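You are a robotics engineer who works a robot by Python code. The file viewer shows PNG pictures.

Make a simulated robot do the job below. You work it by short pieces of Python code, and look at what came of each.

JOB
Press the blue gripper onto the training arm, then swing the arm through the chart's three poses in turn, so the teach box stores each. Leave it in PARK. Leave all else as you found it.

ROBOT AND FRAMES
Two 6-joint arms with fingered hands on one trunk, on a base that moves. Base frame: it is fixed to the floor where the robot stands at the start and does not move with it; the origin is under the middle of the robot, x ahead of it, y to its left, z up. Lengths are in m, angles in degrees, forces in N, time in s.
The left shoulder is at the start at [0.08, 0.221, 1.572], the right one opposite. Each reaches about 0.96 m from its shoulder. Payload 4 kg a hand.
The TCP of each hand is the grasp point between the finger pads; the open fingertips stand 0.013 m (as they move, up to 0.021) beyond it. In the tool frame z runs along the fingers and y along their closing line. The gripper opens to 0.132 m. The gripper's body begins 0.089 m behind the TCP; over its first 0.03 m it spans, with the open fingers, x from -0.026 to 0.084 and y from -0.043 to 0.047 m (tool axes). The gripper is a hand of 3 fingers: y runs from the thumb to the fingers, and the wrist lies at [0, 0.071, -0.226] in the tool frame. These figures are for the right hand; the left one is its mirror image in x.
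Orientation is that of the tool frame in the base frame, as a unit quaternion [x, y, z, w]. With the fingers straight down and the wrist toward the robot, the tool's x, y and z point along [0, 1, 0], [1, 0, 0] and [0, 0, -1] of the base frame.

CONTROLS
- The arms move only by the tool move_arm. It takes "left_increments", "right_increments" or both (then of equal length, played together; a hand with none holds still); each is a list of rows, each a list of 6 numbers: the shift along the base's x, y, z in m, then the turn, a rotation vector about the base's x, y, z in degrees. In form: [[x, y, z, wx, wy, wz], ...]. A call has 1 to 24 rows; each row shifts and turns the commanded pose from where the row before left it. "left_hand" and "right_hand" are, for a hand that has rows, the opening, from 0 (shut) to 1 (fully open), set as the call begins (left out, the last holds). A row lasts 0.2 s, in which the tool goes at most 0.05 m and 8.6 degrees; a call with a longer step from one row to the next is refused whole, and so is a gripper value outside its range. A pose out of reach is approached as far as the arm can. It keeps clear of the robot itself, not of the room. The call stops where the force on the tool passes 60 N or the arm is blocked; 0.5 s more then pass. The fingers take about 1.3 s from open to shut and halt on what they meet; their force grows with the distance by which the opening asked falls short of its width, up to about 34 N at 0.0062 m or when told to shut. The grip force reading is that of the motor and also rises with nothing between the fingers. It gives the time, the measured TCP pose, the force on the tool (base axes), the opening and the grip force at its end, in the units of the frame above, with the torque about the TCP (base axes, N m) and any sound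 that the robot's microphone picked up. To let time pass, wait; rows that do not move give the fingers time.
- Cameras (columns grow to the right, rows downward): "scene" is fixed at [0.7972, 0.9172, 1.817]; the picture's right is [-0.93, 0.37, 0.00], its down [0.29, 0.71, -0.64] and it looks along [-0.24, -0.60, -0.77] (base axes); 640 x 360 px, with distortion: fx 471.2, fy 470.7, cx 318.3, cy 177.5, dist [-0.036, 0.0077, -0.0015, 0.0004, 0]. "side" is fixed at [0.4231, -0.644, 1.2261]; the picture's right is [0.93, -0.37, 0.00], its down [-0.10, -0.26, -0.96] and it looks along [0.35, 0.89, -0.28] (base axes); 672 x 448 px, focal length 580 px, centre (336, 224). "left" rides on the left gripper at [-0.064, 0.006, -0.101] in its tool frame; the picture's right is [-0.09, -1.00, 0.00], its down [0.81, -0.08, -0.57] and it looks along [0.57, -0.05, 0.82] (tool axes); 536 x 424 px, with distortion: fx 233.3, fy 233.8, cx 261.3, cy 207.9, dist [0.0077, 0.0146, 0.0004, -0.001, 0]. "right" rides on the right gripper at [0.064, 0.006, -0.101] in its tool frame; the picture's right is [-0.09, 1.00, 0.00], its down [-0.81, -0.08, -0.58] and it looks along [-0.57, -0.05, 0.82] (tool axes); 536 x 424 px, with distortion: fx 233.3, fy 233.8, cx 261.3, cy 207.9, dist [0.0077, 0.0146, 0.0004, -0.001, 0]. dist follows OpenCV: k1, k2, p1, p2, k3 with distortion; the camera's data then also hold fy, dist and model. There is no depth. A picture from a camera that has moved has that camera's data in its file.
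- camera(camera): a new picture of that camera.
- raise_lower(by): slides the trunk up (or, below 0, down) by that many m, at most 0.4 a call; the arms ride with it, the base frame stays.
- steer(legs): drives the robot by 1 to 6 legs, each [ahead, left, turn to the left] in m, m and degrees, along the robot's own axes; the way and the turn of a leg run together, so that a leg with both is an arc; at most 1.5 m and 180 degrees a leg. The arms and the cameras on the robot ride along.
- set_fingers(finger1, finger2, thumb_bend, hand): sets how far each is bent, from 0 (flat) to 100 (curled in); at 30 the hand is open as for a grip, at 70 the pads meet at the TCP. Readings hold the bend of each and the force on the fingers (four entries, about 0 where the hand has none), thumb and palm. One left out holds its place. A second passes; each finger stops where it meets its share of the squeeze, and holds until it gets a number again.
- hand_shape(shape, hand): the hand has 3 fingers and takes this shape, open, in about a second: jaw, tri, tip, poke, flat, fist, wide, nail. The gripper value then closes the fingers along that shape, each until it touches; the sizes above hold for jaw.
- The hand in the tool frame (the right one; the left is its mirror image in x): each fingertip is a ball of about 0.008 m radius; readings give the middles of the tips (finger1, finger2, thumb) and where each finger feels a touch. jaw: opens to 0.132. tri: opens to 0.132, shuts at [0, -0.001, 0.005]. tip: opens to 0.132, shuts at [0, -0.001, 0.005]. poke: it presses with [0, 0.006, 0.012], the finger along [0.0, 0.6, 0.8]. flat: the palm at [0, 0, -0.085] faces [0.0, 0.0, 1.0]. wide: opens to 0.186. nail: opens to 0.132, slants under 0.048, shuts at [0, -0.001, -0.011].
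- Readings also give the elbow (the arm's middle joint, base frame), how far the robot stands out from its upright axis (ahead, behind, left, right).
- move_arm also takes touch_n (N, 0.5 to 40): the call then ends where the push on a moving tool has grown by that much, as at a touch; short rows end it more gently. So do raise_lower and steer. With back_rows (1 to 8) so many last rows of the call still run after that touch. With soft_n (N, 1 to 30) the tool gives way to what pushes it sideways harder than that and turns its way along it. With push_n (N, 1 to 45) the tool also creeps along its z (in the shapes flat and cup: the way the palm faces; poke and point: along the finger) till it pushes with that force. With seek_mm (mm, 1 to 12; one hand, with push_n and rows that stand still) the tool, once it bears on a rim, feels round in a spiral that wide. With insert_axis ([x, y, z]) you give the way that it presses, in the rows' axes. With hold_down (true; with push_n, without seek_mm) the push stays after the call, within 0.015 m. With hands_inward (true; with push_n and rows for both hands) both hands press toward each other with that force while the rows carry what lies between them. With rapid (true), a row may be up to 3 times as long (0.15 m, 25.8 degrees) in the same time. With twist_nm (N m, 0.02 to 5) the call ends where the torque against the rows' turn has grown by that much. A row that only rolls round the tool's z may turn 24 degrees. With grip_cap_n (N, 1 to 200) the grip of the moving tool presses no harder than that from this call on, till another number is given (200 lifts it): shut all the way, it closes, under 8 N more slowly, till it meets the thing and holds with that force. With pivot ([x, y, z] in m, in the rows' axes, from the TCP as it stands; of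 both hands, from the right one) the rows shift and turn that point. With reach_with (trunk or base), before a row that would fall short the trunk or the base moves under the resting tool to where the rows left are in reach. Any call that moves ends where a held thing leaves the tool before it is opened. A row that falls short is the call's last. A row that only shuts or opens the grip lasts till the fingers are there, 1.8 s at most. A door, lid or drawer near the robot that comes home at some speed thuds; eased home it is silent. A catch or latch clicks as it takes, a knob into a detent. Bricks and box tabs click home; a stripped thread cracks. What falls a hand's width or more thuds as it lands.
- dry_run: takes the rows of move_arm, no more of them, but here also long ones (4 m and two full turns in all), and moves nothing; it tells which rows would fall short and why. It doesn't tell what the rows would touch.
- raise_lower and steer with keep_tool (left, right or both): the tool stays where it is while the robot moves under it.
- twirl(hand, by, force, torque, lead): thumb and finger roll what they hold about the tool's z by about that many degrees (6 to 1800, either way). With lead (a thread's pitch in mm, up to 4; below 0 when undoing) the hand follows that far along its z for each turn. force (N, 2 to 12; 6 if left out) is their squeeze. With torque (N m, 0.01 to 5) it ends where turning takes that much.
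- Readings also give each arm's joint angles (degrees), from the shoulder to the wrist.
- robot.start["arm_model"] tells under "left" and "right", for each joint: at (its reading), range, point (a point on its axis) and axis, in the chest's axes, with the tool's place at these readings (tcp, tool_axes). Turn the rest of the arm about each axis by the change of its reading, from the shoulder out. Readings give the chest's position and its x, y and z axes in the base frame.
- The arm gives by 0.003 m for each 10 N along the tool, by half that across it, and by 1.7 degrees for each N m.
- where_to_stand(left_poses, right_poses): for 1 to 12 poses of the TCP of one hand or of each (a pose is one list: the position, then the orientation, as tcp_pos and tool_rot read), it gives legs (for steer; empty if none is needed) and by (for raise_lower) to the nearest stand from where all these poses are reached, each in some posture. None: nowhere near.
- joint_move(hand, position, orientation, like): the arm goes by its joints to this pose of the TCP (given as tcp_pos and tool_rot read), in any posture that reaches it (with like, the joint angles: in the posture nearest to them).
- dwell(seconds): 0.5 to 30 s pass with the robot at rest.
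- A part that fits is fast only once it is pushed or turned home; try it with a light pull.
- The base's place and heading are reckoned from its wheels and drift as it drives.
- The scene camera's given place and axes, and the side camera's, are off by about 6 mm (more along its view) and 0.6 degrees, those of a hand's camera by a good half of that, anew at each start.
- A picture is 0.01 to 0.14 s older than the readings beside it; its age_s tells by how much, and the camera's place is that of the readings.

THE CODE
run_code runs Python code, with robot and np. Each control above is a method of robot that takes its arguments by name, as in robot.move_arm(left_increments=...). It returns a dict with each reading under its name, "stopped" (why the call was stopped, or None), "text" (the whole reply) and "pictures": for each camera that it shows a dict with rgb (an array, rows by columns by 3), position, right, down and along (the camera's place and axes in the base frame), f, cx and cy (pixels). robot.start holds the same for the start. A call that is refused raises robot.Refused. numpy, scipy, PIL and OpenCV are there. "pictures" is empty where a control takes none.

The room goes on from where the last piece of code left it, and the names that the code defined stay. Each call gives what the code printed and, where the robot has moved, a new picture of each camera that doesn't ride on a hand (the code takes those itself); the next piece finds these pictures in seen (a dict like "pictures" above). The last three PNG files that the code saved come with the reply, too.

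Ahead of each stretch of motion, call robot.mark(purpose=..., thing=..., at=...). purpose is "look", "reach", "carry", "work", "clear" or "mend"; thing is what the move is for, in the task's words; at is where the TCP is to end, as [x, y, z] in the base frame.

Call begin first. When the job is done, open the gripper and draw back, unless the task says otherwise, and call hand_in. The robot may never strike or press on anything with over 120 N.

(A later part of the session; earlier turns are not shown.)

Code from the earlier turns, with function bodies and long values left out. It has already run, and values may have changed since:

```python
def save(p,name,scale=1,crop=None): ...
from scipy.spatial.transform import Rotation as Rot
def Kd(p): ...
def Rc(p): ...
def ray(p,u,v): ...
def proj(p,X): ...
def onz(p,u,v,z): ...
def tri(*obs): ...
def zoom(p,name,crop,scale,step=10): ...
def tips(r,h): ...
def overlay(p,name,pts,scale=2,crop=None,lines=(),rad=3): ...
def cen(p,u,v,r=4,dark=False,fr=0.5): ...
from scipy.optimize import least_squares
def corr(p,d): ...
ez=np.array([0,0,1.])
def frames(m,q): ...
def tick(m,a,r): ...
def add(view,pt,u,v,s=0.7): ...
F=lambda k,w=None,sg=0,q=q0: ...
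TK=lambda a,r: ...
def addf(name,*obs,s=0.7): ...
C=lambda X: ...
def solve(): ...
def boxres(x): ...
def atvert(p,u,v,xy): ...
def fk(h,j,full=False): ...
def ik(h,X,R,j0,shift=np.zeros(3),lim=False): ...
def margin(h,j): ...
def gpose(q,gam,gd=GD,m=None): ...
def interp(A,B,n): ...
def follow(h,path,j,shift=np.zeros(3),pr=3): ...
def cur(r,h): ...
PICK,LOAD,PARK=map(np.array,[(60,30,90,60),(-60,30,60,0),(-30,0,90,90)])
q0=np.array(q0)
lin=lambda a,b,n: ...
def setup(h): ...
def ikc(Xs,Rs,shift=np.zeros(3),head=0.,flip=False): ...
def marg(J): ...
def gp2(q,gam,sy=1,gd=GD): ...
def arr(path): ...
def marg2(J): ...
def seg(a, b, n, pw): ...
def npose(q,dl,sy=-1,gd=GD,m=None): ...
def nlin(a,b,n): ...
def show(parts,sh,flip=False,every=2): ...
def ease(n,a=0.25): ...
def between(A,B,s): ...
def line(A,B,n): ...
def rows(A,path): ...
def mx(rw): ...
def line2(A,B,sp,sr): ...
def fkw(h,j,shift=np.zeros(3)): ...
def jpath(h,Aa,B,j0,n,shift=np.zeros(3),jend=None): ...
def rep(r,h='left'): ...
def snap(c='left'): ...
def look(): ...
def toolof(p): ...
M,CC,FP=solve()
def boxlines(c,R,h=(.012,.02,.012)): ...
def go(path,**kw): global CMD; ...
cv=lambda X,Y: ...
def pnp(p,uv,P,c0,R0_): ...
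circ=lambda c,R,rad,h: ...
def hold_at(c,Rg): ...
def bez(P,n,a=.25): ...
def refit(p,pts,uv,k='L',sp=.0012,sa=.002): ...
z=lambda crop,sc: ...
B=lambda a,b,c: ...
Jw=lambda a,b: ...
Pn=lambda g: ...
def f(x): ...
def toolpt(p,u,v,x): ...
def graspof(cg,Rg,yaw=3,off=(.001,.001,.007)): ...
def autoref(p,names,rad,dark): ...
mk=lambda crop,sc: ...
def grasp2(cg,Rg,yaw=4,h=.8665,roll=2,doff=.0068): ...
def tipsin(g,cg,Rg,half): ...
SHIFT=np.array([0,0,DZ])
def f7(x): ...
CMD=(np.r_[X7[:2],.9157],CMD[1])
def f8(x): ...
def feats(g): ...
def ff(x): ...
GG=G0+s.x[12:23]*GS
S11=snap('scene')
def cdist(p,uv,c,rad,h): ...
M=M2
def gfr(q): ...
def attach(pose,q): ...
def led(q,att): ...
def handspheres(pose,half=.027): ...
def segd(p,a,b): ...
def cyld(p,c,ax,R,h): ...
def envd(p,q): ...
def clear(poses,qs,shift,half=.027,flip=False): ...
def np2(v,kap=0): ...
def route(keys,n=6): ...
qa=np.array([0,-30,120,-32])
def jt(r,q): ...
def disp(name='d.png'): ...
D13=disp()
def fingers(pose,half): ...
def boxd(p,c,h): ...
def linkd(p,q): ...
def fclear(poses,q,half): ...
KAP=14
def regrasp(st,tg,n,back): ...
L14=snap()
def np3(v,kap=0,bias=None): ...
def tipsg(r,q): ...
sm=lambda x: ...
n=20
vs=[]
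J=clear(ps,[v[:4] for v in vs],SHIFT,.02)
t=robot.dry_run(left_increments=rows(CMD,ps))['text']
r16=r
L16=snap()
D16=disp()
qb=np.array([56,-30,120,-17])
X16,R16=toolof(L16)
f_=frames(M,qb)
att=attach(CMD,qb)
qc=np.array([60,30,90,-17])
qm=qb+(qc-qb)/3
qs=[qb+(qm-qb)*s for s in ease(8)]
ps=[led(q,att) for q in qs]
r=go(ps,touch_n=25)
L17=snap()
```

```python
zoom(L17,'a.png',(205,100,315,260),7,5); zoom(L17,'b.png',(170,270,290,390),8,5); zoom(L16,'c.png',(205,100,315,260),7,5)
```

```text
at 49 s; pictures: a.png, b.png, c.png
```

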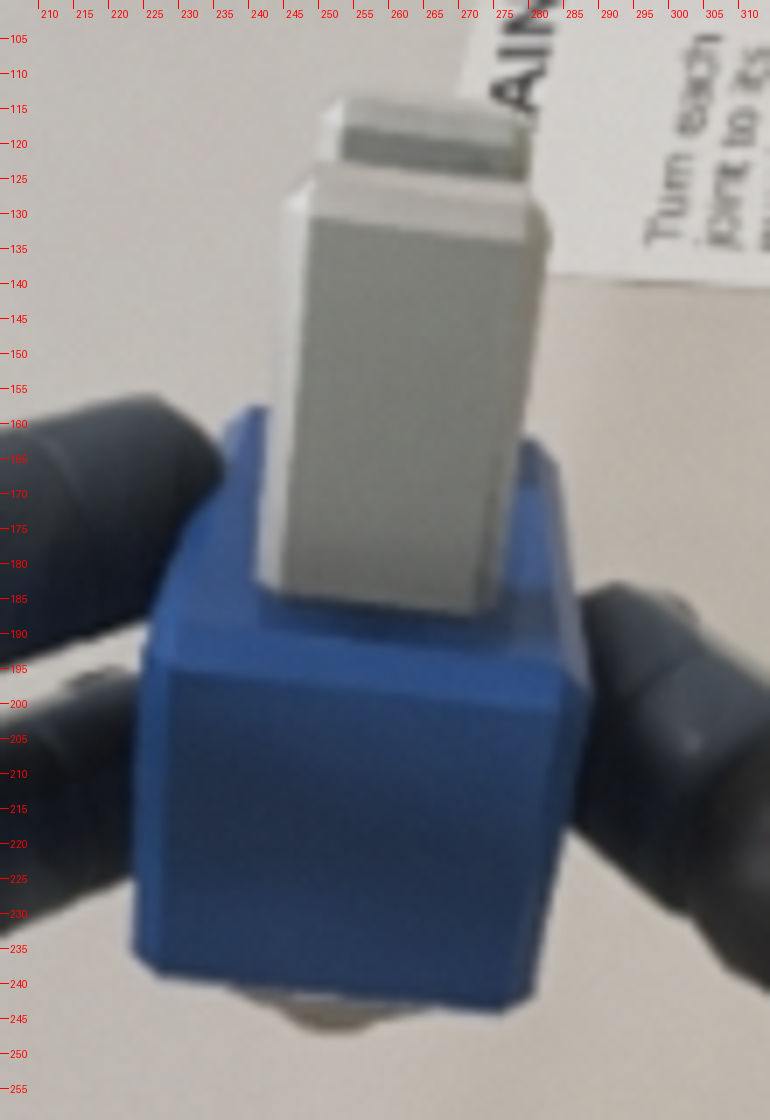

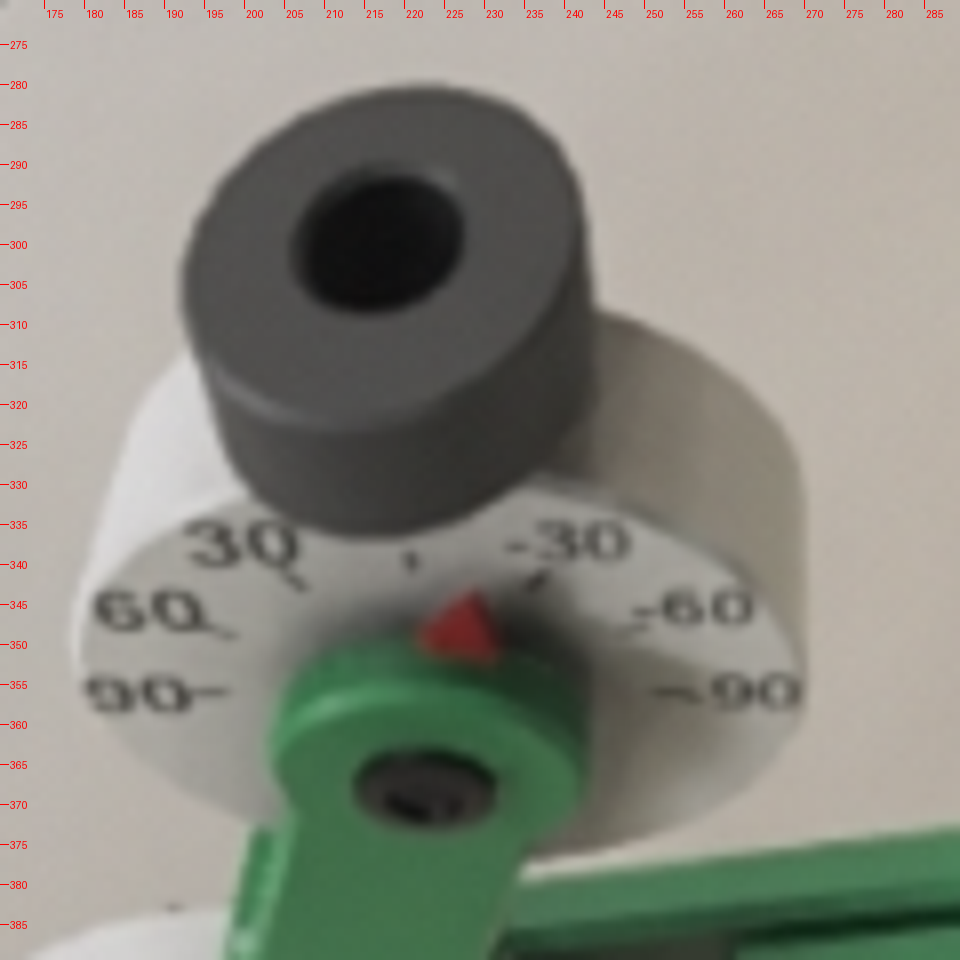

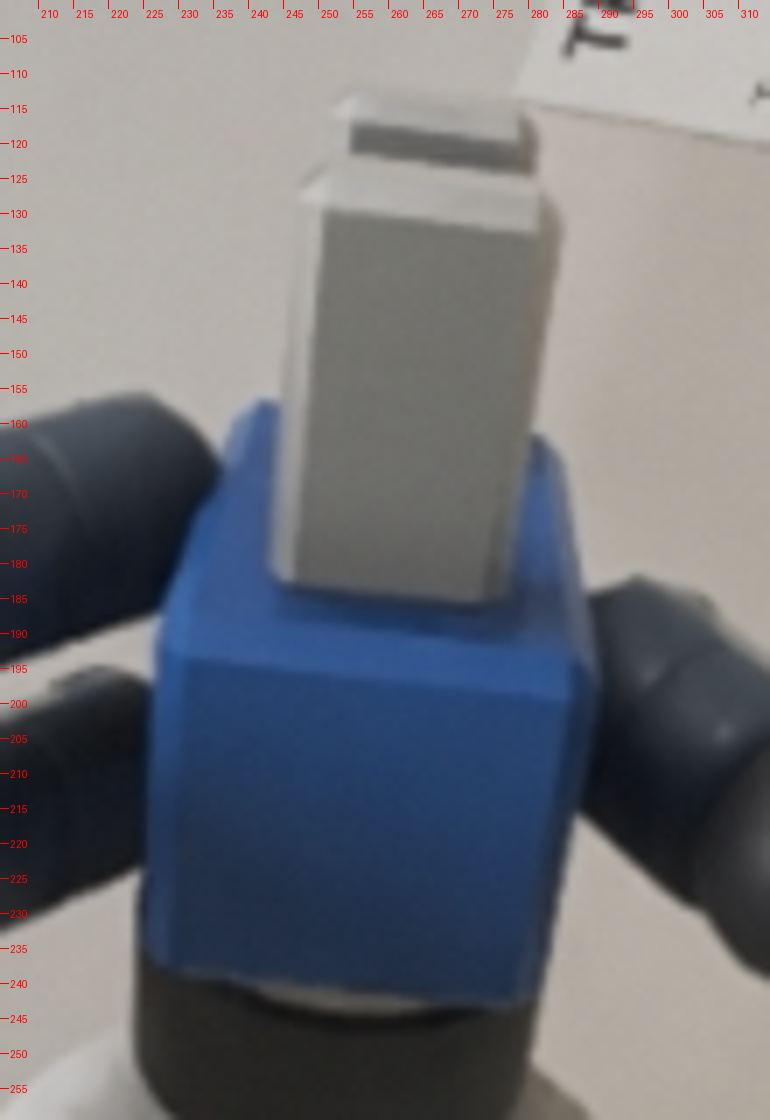

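```python
za=mk((205,100),7); zb=mk((170,270),8)
hn,ht,hd,c,jt_,jn,jd=GG[:7]
Pm=np.array([[c-hn,-ht,hd-c],[hn-c,-ht,hd-c],[c-hn,c-ht,hd],[hn-c,c-ht,hd],[c-hn,-ht,c-hd],[hn-c,-ht,c-hd],[c-hn,ht-c,hd],[hn-c,ht-c,hd],[-.005,-.0172,jd-.0015],[.005,-.0172,jd-.0015],[-.005,-.0172,hd],[.005,-.0172,hd]])
u17=np.array([za(*a) for a in [(167,668),(560,711),(180,618),(557,660),(157,977),(508,1015),(250,405),(537,437),(308,215),(525,241),(281,595),(477,613)]])
u16=np.array([za(*a) for a in [(185,655),(571,700),(197,607),(569,650),(170,968),(516,1006),(260,399),(542,433),(322,207),(540,234),(294,583),(486,602)]])
L16c,L17c=corr(L16,CC['L']),corr(L17,CC['L']); X17,R17=toolof(L17)
c0,R0_=gfr(qb); c16,Rg16=pnp(L16c,u16,Pm,c0,R0_); c0m,R0m=gfr(qm); c17,Rg17=pnp(L17c,u17,Pm,c0m,R0m)
print('seated, vs model',R0_.T@(c16-c0),np.degrees(Rot.from_matrix(R0_.T@Rg16).as_rotvec()))
cT16,RT16=R16.T@(c16-X16),R16.T@Rg16; cT17,RT17=R17.T@(c17-X17),R17.T@Rg17
print('in hand',cT16,cT17,'change (n,t,d)',RT16.T@(cT17-cT16),np.degrees(Rot.from_matrix(RT16.T@RT17).as_rotvec()))
qn=np.array([56,-30,120,-16]); fn=frames(M,qn)
rim=np.array([zb(*a) for a in [(181,290),(200,210),(260,140),(340,95),(420,82),(500,98),(560,150),(587,230),(560,310),(490,385),(400,425),(320,430),(240,405),(197,350)]])
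def cd2(p,uv,c,R,rad):
    a=np.linspace(0,2*np.pi,721); P_=proj(p,c+np.c_[rad*np.cos(a),rad*np.sin(a),0*a]@R.T); out=[]
    for q in uv:
        i=np.linalg.norm(P_[:-1]-q,axis=1).argmin(); tg_=P_[i+1]-P_[i]; out.append((q-P_[i])@np.array([tg_[1],-tg_[0]])/np.linalg.norm(tg_))
    return np.array(out)
s=least_squares(lambda x:np.r_[cd2(L17c,rim,fn['fl']+x,fn['R'],.0162)/.7,proj(L17c,fn['wr']+x-.018*fn['t'])[0]-zb(424,788),x/.002],np.zeros(3),x_scale=.001)
print('flange vs model',fn['R'].T@s.x,s.fun.round(1)); hole=fn['fl']+s.x
print('pose noise',X16-led(qb,att)[0],X17-CMD[0])
A1=led(qn,att); A1=(A1[0]-fn['R']@(RT16.T@(cT17-cT16)),A1[1])
cc=hole+.0178*fn['d']; A2=(cc-A1[1]@cT17-(X17-CMD[0]),A1[1]); print(A1[0],A2[0],fn['R'].T@(A2[0]-A1[0]))
```

```text
rms 1.3556985759116749
rms 1.2712045688458407
seated, vs model [-0.0023 -0.001   0.001 ] [-1.3748 -0.146  -0.9509]
in hand [-0.004   0.0011 -0.003 ] [-0.0039  0.0017 -0.0039] change (n,t,d) [-0.0006 -0.001  -0.0002] [ 0.2868 -0.1986 -0.1864]
flange vs model [-0.0026  0.0003 -0.003 ] [ 0.3 -0.1  0.1 -0.   0.2  0.4  0.8 -0.2  0.1 -0.1 -0.   0.1 -0.3  0.6
  0.5  1.   0.6  1.7  0.8]
pose noise [-0.0017  0.0006  0.0001] [0.0004 0.0018 0.0011]
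[0.6836 0.3573 1.1446] [0.6837 0.3595 1.1427] [ 0.0012 -0.0005 -0.0026]
at 49 s; pictures: none, as the robot has not moved
```

```python
seat=((A1[0]+A2[0])/2,A1[1]); pre=(seat[0]+.016*fn['d'],seat[1])
robot.mark(purpose='mend',thing='blue gripper',at=[float(x) for x in seat[0]])
pts,s=bez([CMD[0],CMD[0]*.6+pre[0]*.4,pre[0]+.012*fn['d'],pre[0]],6)
r=go([(p,between(CMD,pre,min(1,a*1.1))[1]) for p,a in zip(pts,s)],grip_cap_n=14); r18=r
L18=snap(); zoom(L18,'a.png',(195,100,315,330),5,5)
```

```text
t 50.5 stopped None pos [0.6787 0.3453 1.1448] F [0.0, 0.3, -0.5] T [0.0, 0.03, -0.01] open 0.0235 grip 14.0
  J [28.9, 13.4, 0.0, 105.7, 45.0, -85.8, -28.6] ff [6.0, 6.1, 0.1, 0.1, 12.6, 0.1] tips [[-0.0124, 0.018, 0.004], [0.012, 0.0188, 0.0042], [-0.0001, -0.0199, 0.0043]] chest [0.0027, 0.0009, 1.4264]
  > left_touch: [[-0.0113, 0.012, 0.0052], [0.0118, 0.0131, 0.0029], [-0.0007, -0.0141, 0.0043]]
  > left joints allow a turn about the tool's z of: [120.0, -240.0]
  err [-0.0012  0.0018 -0.0032] [-0.09 -0.07  0.16]
at 50 s; pictures: scene, side, a.png
```

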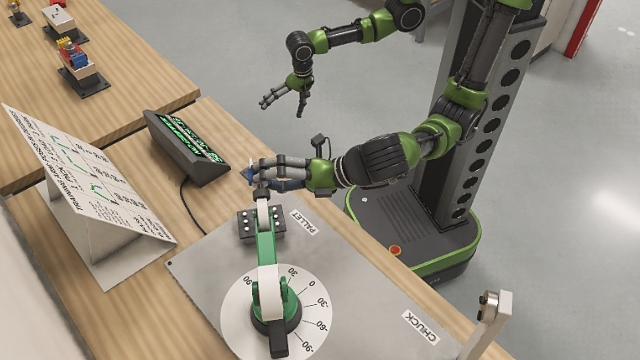

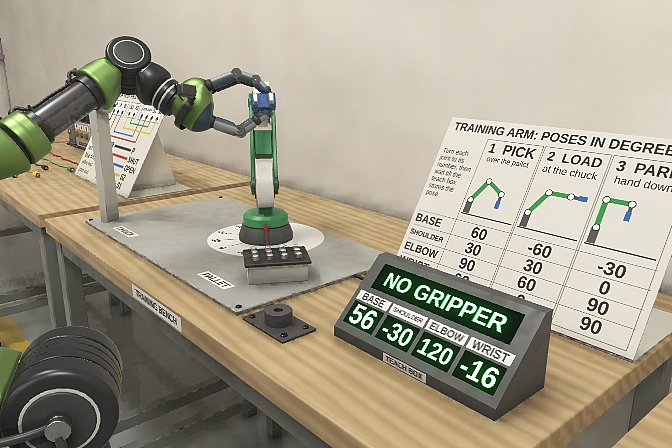

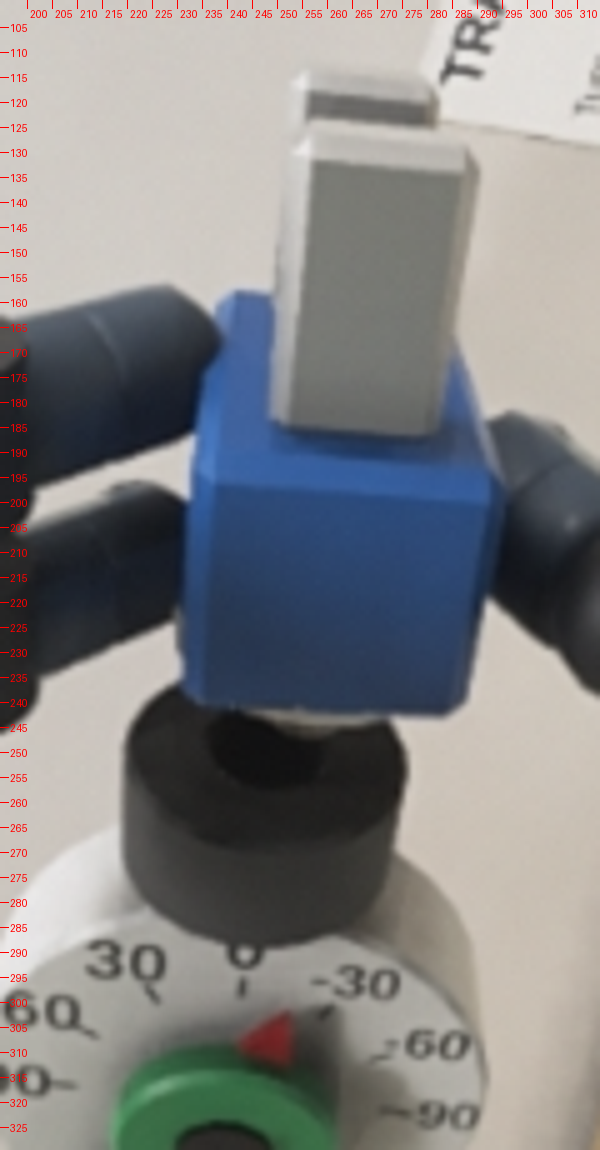

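```python
zoom(L18,'a.png',(205,100,315,260),7,5); zoom(L18,'b.png',(195,225,305,355),8,5)
```

```text
at 50 s; pictures: a.png, b.png
```

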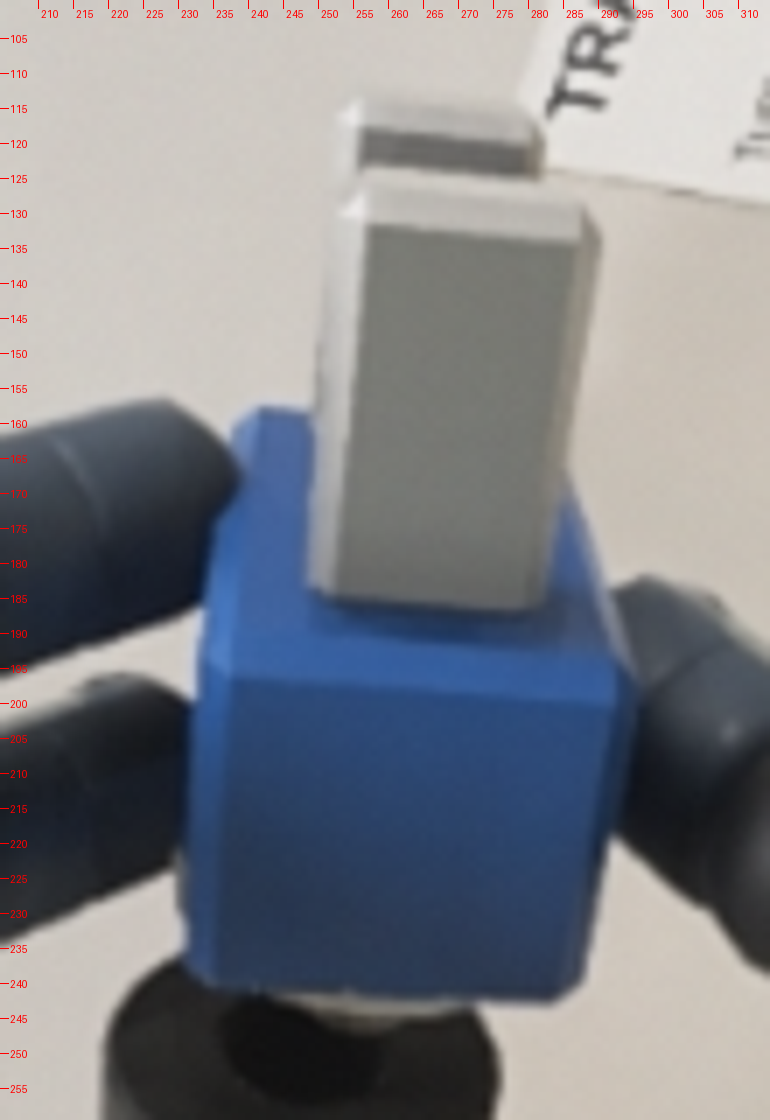

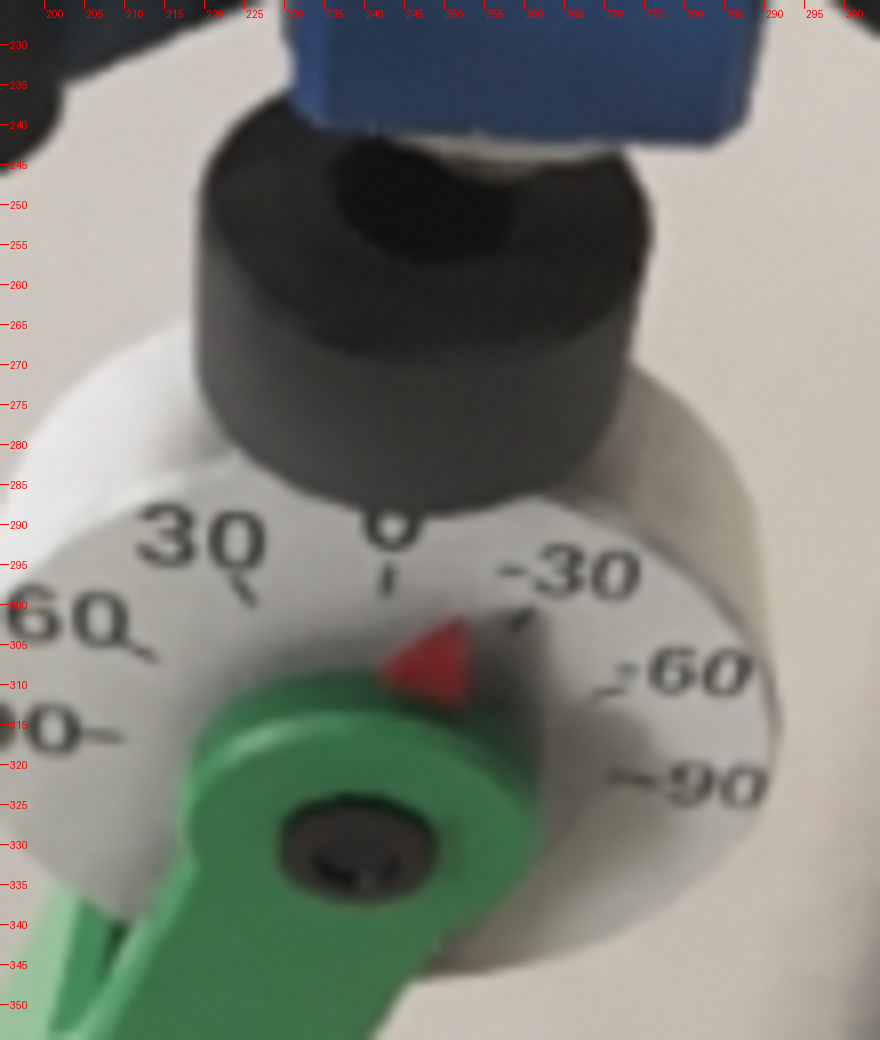

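```python
u18=np.array([za(*a) for a in [(234,677),(612,706),(243,626),(614,655),(214,991),(555,1005),(258,405),(545,432),(367,222),(582,244),(333,595),(525,608)]])
L18c=corr(L18,CC['L']); X18,R18=toolof(L18); keep=[0,1,2,3,4,5,6,8,9,10,11]
c18,Rg18=pnp(L18c,u18[keep],Pm[keep],c16+.016*fn['d'],Rg16); c16k,Rg16k=pnp(L16c,u16[keep],Pm[keep],c16,Rg16)
z16,z18=mk((180,100),5),mk((195,225),8)
def fitfl(p,q,ax,t0,tp,tm,rim_):
    f=frames(M,q); P_=np.array([f['wr']-.019*f['t'],f['wr']-.011*f['t']+.0215*f['d'],f['wr']-.011*f['t']-.019*f['n'],f['wr']-.011*f['t']+.019*f['n']])
    s=least_squares(lambda x:np.r_[(proj(p,P_+x)-np.array([ax,t0,tp,tm])).ravel(),cd2(p,np.array(rim_),f['fl']-.0145*f['d']+x,f['R'],.016)],np.zeros(3),x_scale=.001); print(f['R'].T@s.x,s.fun.round(1)); return f['fl']+s.x
h16=fitfl(L16c,qb,z16(328,1072),z16(347,895),z16(175,1001),z16(487,1027),[z16(*a) for a in [(222,745),(260,805),(320,835),(380,841),(440,828),(495,775)]])
h18=fitfl(L18c,qn,z18(358,848),z18(387,582),z18(125,738),z18(607,776),[z18(*a) for a in [(200,390),(240,452),(330,503),(420,515),(520,497),(590,450)]])
ref=R0_.T@(c16k-.0178*Rg16k[:,2]-h16); now=fn['R'].T@(c18-.0178*Rg18[:,2]-h18)
print('collar - flange (n,t,d): seated',ref,'now',now,'diff',now-ref)
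print('tilt seated',np.degrees(Rot.from_matrix(R0_.T@Rg16k).as_rotvec()),'now',np.degrees(Rot.from_matrix(fn['R'].T@Rg18).as_rotvec()))
```

```text
rms 1.5464385631021556
rms 1.3954394992556292
[-0.0023  0.0024 -0.0027] [-0.3  0.6 -0.1 -0.   0.7  0.5 -0.8  0.4 -0.4 -0.3 -0.5 -0.3 -0.2 -0.1]
[-0.0014  0.0026 -0.0033] [-0.2  1.1 -0.2  0.4  0.8  0.4 -1.   0.5 -0.6 -0.7 -0.5 -0.2 -0.4 -0.7]
collar - flange (n,t,d): seated [ 0.0002 -0.004   0.0037] now [ 0.0038 -0.0026  0.0186] diff [0.0036 0.0014 0.0149]
tilt seated [-1.4229 -0.2405 -1.5302] now [-1.1217 -0.383   2.9233]
at 50 s; pictures: none, as the robot has not moved
```

```python
st=CMD; Rf=fn['R']; cc=st[0]+st[1]@(R18.T@(c18-X18))
def mv(a,h):
    Rr=Rot.from_rotvec(-fn['d']*np.radians(3.5)*a).as_matrix()
    return cc+Rr@(st[0]-cc)+Rf@np.array([-.0035*a,-.0013*a,-h]),Rr@st[1]
path=[mv(*x) for x in [(.6,.001),(1,.003),(1,.006),(1,.009),(1,.011),(1,.013),(1,.015),(1,.0165)]]
r=go(path,touch_n=9); jt(r,qn); r19=r
L19=snap(); D19=disp(); zoom(L19,'a.png',(195,100,315,330),5,5)
```

```text
t 52.5 stopped None pos [0.6825 0.3594 1.1461] F [-2.5, -3.3, 0.3] T [-0.04, -0.01, -0.01] open 0.0235 grip 13.9
  J [30.5, 16.6, 0.0, 103.4, 44.4, -90.6, -28.7] ff [5.7, 6.2, 0.0, 0.0, 14.4, 0.1] tips [[-0.0124, 0.018, 0.004], [0.0126, 0.019, 0.004], [-0.0001, -0.0199, 0.0043]] chest [0.0022, -0.0, 1.4269]
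  > left_touch: [[-0.0104, 0.0124, 0.0047], [0.0129, 0.0128, 0.0028], [0.0, -0.014, 0.0041]]
  > left joints allow a turn about the tool's z of: [120.0, -210.0]
  > heard: snap
  err [-0.0003 -0.0007 -0.0006] [-0.07 -0.13 -0.08]
  applied: base 0.22 shoulder -0.6 elbow 0.02 wrist -0.02 F(n,t,d) [-0.8  1.6 -3.8] M(n,t,d) [-0.02  0.04 -0.02]
at 52 s; pictures: scene, side, d.png, a.png
```

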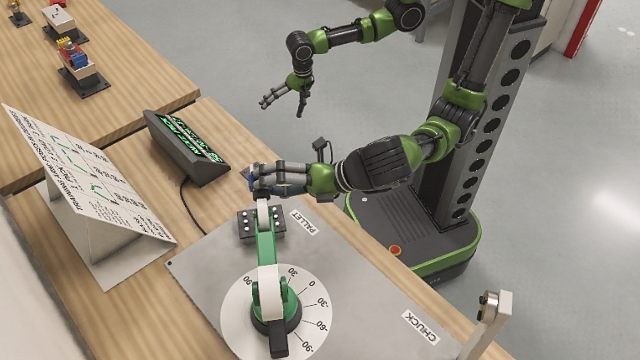

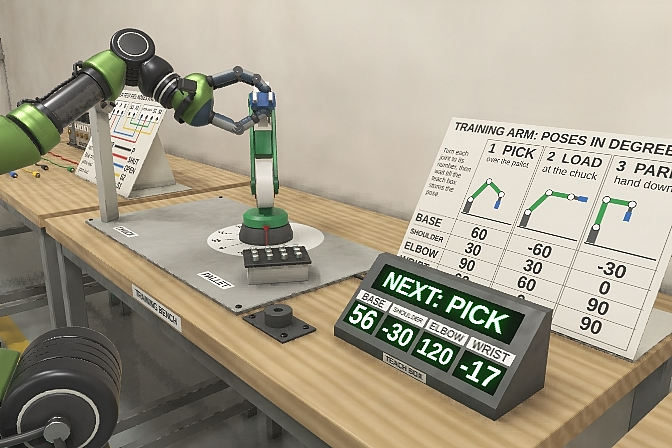

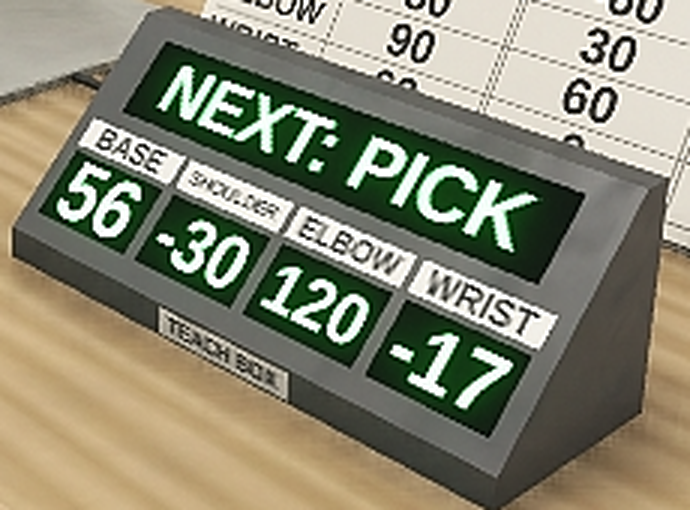

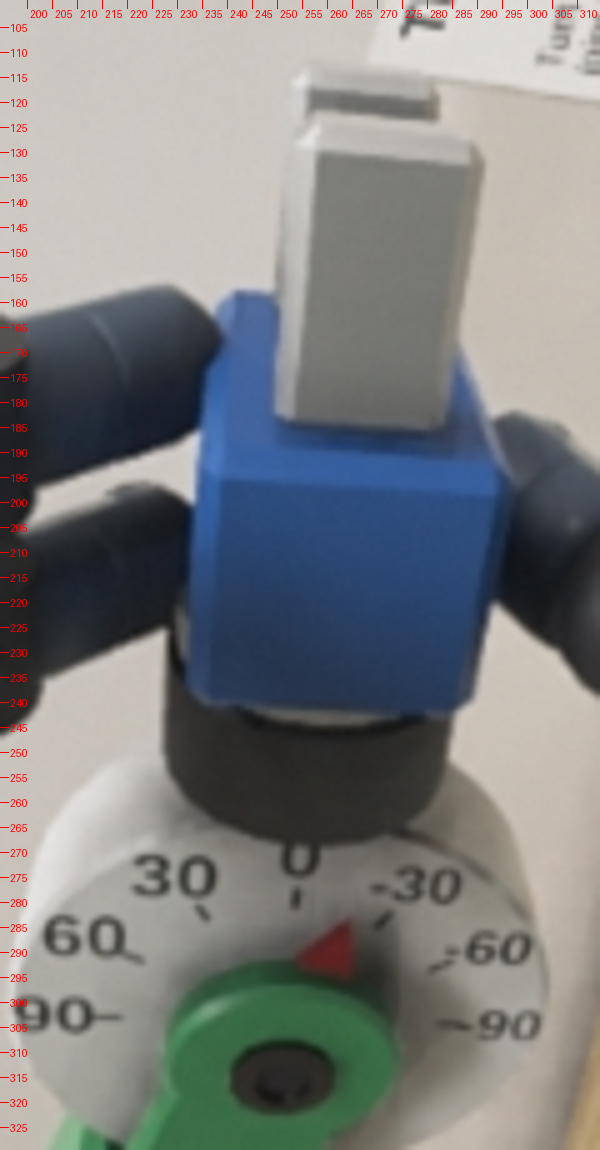

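```python
CMD=(CMD[0]+np.array([-.0005,.0012,-.0009]),CMD[1]); M['zs']+=.0007
qb=np.array([56,-30,120,-17]); att=attach(CMD,qb); print(att)
qd=np.array([56,-30,120,60])
qs=[qb+(qd-qb)*s for s in ease(14)]; ps=[led(q,att) for q in qs]
J=clear(ps,qs,SHIFT,.02); print(J.round()[1::3],mx(rows(CMD,ps)))
t=robot.dry_run(left_increments=rows(CMD,ps))['text']; print(t); assert 'every row' in t
robot.mark(purpose='work',thing='training arm',at=[float(x) for x in ps[-1][0]])
r=go(ps,grip_cap_n=5); jt(r,qd); tipsg(r,qd); r20=r
L20=snap(); D20=disp(); save(L20,'a.png',2)
```

```text
(array([-0.0009,  0.0028, -0.0057]), array([[ 0.0021, -0.9992,  0.0395],
       [ 0.0721,  0.0395,  0.9966],
       [-0.9974,  0.0007,  0.0721]]))
clear [('wdrum', 0.03, 13, 8), ('sdrum', 0.045, 13, 6), ('fore', 0.047, 13, 8), ('upper', 0.054, 13, 6), ('edrum', 0.104, 13, 6)]
[[ 30.  15.   0. 105.  40. -89. -32.]
 [ 27.  12.   0. 108.  28. -80. -44.]
 [ 25.   8.   0. 108.  16. -67. -56.]
 [ 24.   6.   0. 105.   6. -50. -66.]
 [ 23.   5.   0. 103.   1. -41. -70.]] (np.float64(0.0075), np.float64(6.9))
every row is in reach
left fingertips at the last pose, as now bent (base frame): [[0.689, 0.367, 1.07], [0.693, 0.378, 1.091], [0.698, 0.405, 1.062]]
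t 55.8 stopped None pos [0.69   0.3878 1.0714] F [-1.4, -3.1, -0.2] T [-0.01, 0.04, 0.0] open 0.0228 grip 5.4
  J [23.5, 5.6, 0.0, 102.2, 1.4, -40.2, -70.7] ff [3.2, 2.5, 0.0, 0.1, 4.4, 0.0] tips [[-0.0112, 0.0203, 0.0045], [0.0118, 0.0185, 0.0048], [-0.0001, -0.0199, 0.0043]] chest [0.0027, 0.0003, 1.4269]
  > left_touch: [[-0.0121, 0.0148, 0.005], [0.0114, 0.0146, 0.0048], [-0.0002, -0.0124, 0.0046]]
  > left joints allow a turn about the tool's z of: [210.0, -320.0]
  err [ 0.001   0.0001 -0.002 ] [ 0.25 -0.06 -0.2 ]
  applied: base 0.07 shoulder -0.34 elbow 0.17 wrist 0.2 F(n,t,d) [ 2.8  0.6 -1.8] M(n,t,d) [-0.03  0.02  0.02]
  tips in gripper frame (n,t,d) [[-0.0197, 0.008, 0.0075], [-0.018, 0.01, -0.0155], [0.0204, 0.0072, -0.0038]]
at 56 s; pictures: scene, side, d.png, a.png
```

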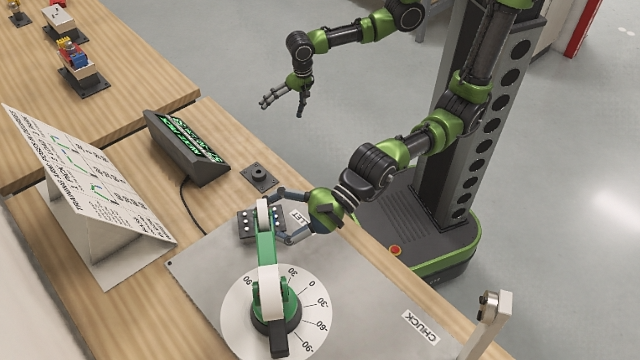

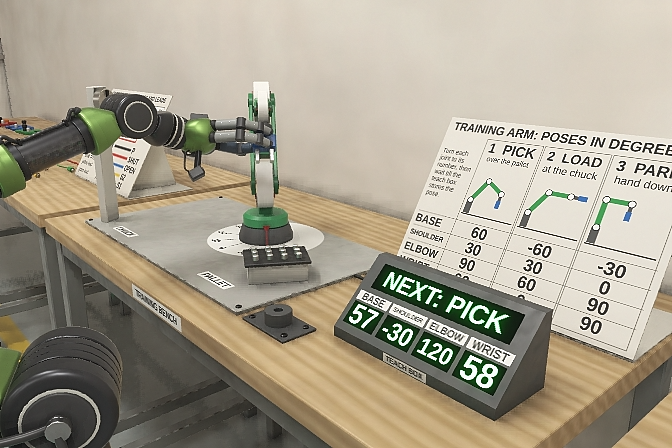

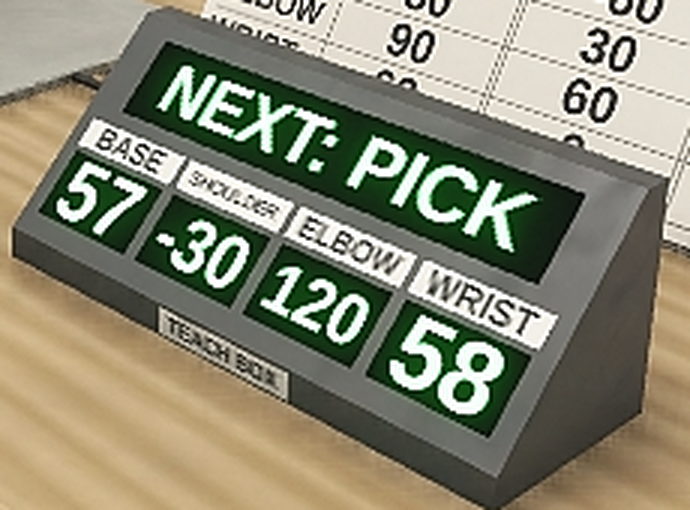

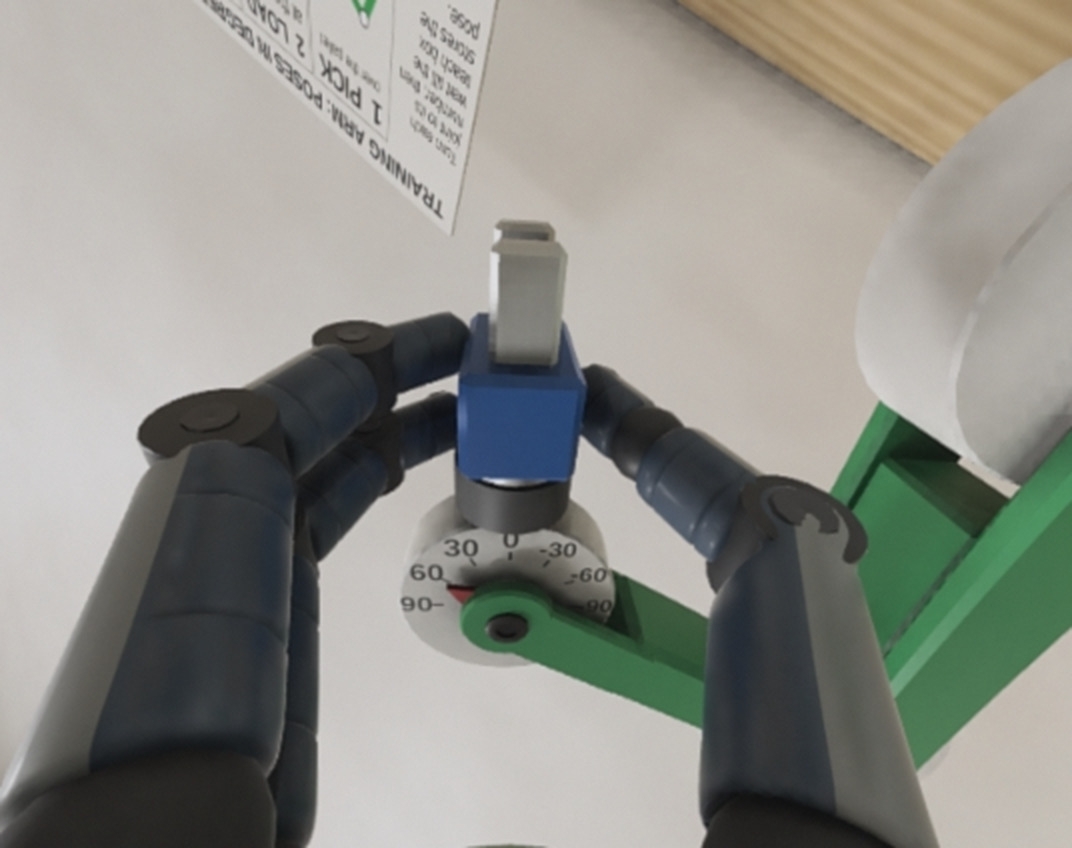

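```python
f0=frames(M,q0); Sc=corr(S11,CC['S'])
for uv in [(269.7,230.8),(278,237.5),(237.3,251),(247,260)]:
    X=onz(Sc,*uv,f0['el'][2]+.013); print('along',((X-f0['el'])@f0['u']).round(4),'t',((X-f0['el'])@f0['t']).round(4))
def ffr(q,a=.083):
    f=frames(M,q); d=(f['wr']-f['el'])/M['L2']; return f['el']+a*d,np.column_stack([np.cross(f['t'],d),f['t'],d])
L14c=corr(L14,CC['L']); c_,R_=ffr(qa,.075)
overlay(L14c,'a.png',[],6,(185,65,345,165),boxlines(c_,R_,(.013,.018,.032)))
c_,R_=ffr(q0,.075); overlay(corr(D13,CC['D']),'b.png',[],10,(215,80,320,130),boxlines(c_,R_,(.013,.018,.032)))
c_,R_=ffr([57,-30,120,58],.075); overlay(corr(L20,CC['L']),'c.png',[],4,(200,230,440,400),boxlines(c_,R_,(.013,.018,.032)))
```

```text
along 0.1066 t 0.0107
along 0.1087 t -0.0096
along 0.0409 t 0.0146
along 0.0428 t -0.0101
at 56 s; pictures: a.png, b.png, c.png
```

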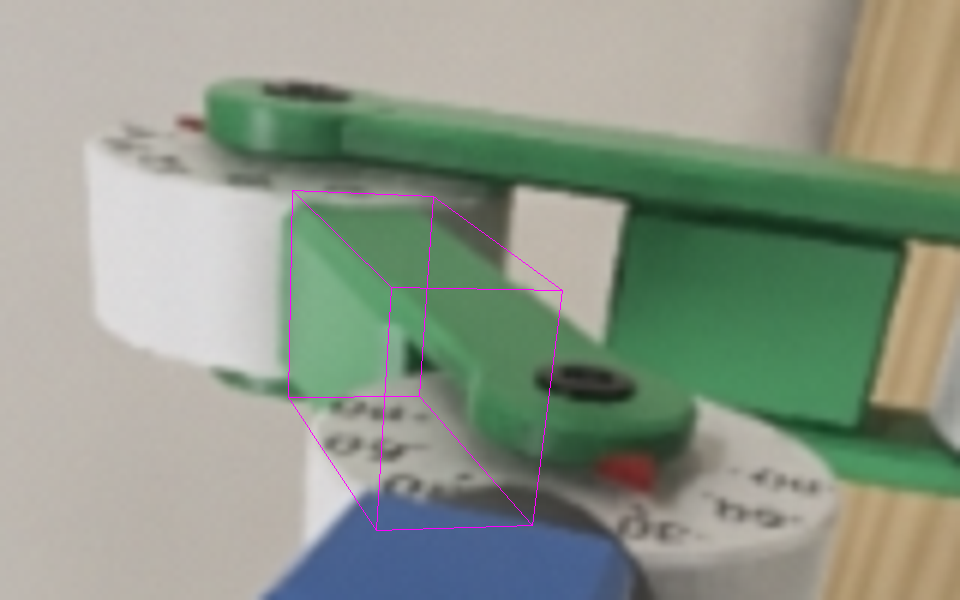

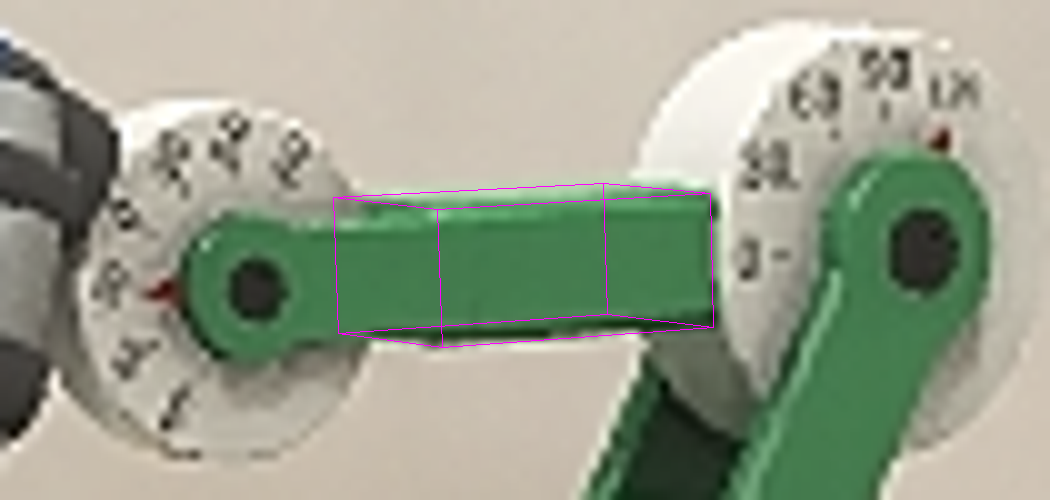

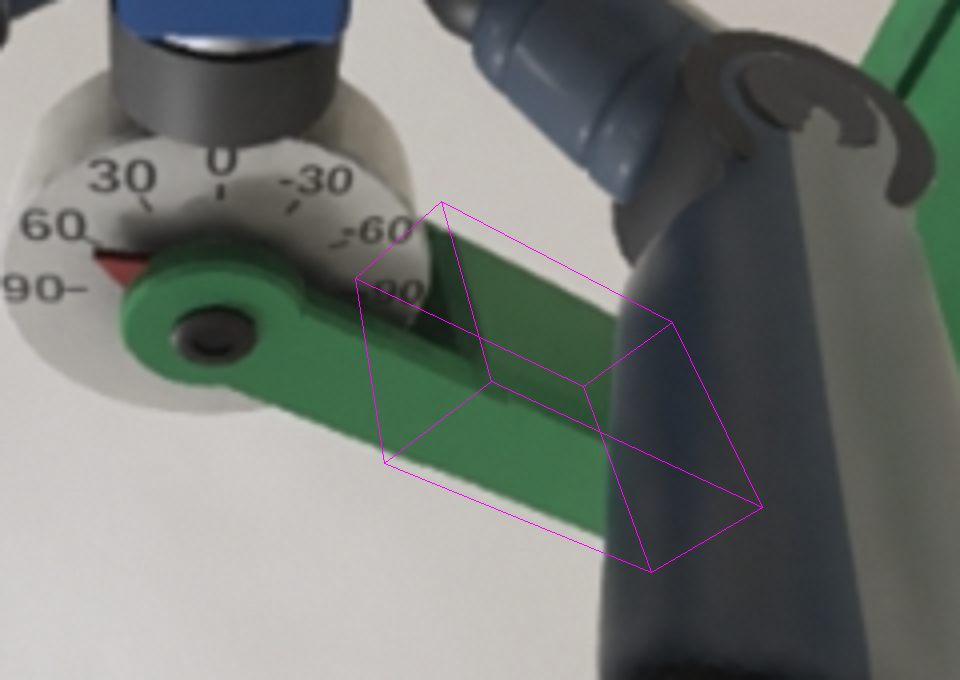

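```python
def armd(p,q):
    c,R=gfr(q); l=R.T@(p-c); f=frames(M,q); cf,Rf=ffr(q,.095); du=(f['el']-f['sh'])/M['L1']; Ru=np.column_stack([np.cross(f['t'],du),f['t'],du])
    return min(boxd(l,0,np.array([.0133,.0209,.0127])),boxd(l,np.array([0,0,.024]),np.array([.0063,.0175,.0125])),cyld(l,np.array([0,0,-.023]),ez,.016,.0105),cyld(p,f['wr'],f['t'],.035,.012),
      cyld(p,f['wr'],f['t'],.015,.019),boxd(Rf.T@(p-cf),0,np.array([.012,.017,.055])),cyld(p,f['el'],f['t'],.043,.019),cyld(p,f['sh'],f['t'],.043,.019),boxd(Ru.T@(p-(f['el']+f['sh'])/2),0,np.array([.016,.029,.106])))
def fclear(poses,q,half): return np.array([min(armd(p,q)-r_ for p,r_ in fingers(ps,half)) for ps in poses]).round(3)
def fpose(q,dl=0,a=.084):
    c,R=ffr(q,a); g=np.radians(dl); z=np.cos(g)*R[:,1]-np.sin(g)*R[:,2]; y=-R[:,0]
    return c-.0045*z,np.column_stack([np.cross(y,z),y,z])
def hop(st,tg,n,back,back2=None,a=.25):
    pts,s=bez([st[0],st[0]-back*st[1][:,2],tg[0]-(back2 or back)*tg[1][:,2],tg[0]],n,a)
    return [(p,between(st,tg,sm(x))[1]) for p,x in zip(pts,s)]
qd=np.array([57,-30,120,60]); st=led([56,-30,120,62.2],att); tg=fpose(qd)
for back in (.06,.075):
    path=hop(st,tg,16,back); print(fclear(path,qd,.042),mx(rows(st,path)))
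J=clear(path,[qd]*len(path),SHIFT,.042); print(J.round()[1::3])
qs=lin(qd,PICK,8)+lin(PICK,[60,30,60,60],4); ps=[fpose(q) for q in qs]; print(clear(ps,qs,SHIFT,.02).round()[1::2])
```

```text
[0.017 0.016 0.016 0.01  0.008 0.01  0.011 0.013 0.014 0.015 0.015 0.016
 0.019 0.021 0.021 0.021] (np.float64(0.0126), np.float64(7.4))
[0.017 0.016 0.017 0.013 0.015 0.018 0.021 0.024 0.025 0.024 0.022 0.02
 0.02  0.021 0.021 0.021] (np.float64(0.0139), np.float64(7.4))
clear [('upper', 0.024, 15, 6), ('sdrum', 0.037, 0, 6), ('wdrum', 0.039, 0, 8), ('edrum', 0.041, 15, 8), ('fore', 0.043, 15, 6)]
[[ 24.   4.   0. 104.   2. -40. -72.]
 [ 30.   3.   0. 108.  11. -49. -73.]
 [ 37.   8.   0. 107.  24. -66. -66.]
 [ 40.  16.   0. 100.  34. -78. -54.]
 [ 39.  22.   0.  92.  37. -80. -47.]]
clear [('upper', 0.031, 0, 6), ('fore', 0.035, 0, 6), ('edrum', 0.036, 0, 8), ('wdrum', 0.04, 11, 9), ('sdrum', 0.063, 0, 6)]
[[ 34.  17.   0. 100.  31. -77. -46.]
 [ 29.  12.   0. 107.  23. -72. -45.]
 [ 22.   6.   0. 111.  14. -65. -44.]
 [ 16.   1.   0. 111.   3. -56. -41.]
 [ 17.   3.   0. 114.  13. -67. -34.]
 [ 19.   6.   0. 115.  23. -76. -26.]]
at 56 s; pictures: none, as the robot has not moved
```

```python
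r=go([st]); 
path=[st]+hop(st,tg,15,.075); print(mx(rows(CMD,path)))
t=robot.dry_run(left_increments=rows(CMD,path))['text']; assert 'every row' in t,t
robot.mark(purpose='reach',thing='training arm',at=[float(x) for x in tg[0]])
r=go(path,left_hand=.5,grip_cap_n=200); r21=r
L21=snap(); D21=disp(); c_,R_=ffr(qd,.075)
overlay(corr(L21,CC['L']),'a.png',tips(r,'left'),2,None,boxlines(c_,R_,(.012,.015,.032)))
```

```text
t 56.3 stopped None pos [0.6888 0.389  1.0706] F [-1.5, -1.8, 0.1] T [-0.06, 0.02, 0.01] open 0.0228 grip 4.8
  J [23.2, 5.3, 0.0, 101.9, -0.4, -38.4, -70.6] ff [3.2, 2.3, 0.0, 0.1, 4.5, 0.0] tips [[-0.0112, 0.0203, 0.0045], [0.0118, 0.0185, 0.0048], [-0.0001, -0.0199, 0.0043]] chest [0.0018, 0.0009, 1.4267]
  > left_touch: [[-0.0123, 0.014, 0.0048], [0.0123, 0.0136, 0.0046], [0.0001, -0.0132, 0.0041]]
  > left joints allow a turn about the tool's z of: [210.0, -330.0]
  err [-0.0008 -0.0007 -0.0016] [ 0.1  -0.08  0.13]
(np.float64(0.0148), np.float64(7.9))
t 61.1 stopped None pos [0.7062 0.4844 1.126 ] F [-0.3, 0.0, 0.0] T [0.0, 0.01, -0.02] open 0.0656 grip 0.0
  J [37.8, 23.4, 0.0, 89.9, 37.4, -78.9, -47.0] ff [0.0, 0.0, 0.0, 0.0, 0.0, 0.0] tips [[-0.0118, 0.0411, 0.0054], [0.0121, 0.041, 0.0048], [0.0003, -0.0418, 0.0043]] chest [0.0024, 0.0006, 1.4262]
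  > left joints allow a turn about the tool's z of: [90.0, -240.0]
  err [ 0.0001  0.0002 -0.0007] [ 0.16 -0.08  0.08]
at 61 s; pictures: scene, side, d.png, a.png
```

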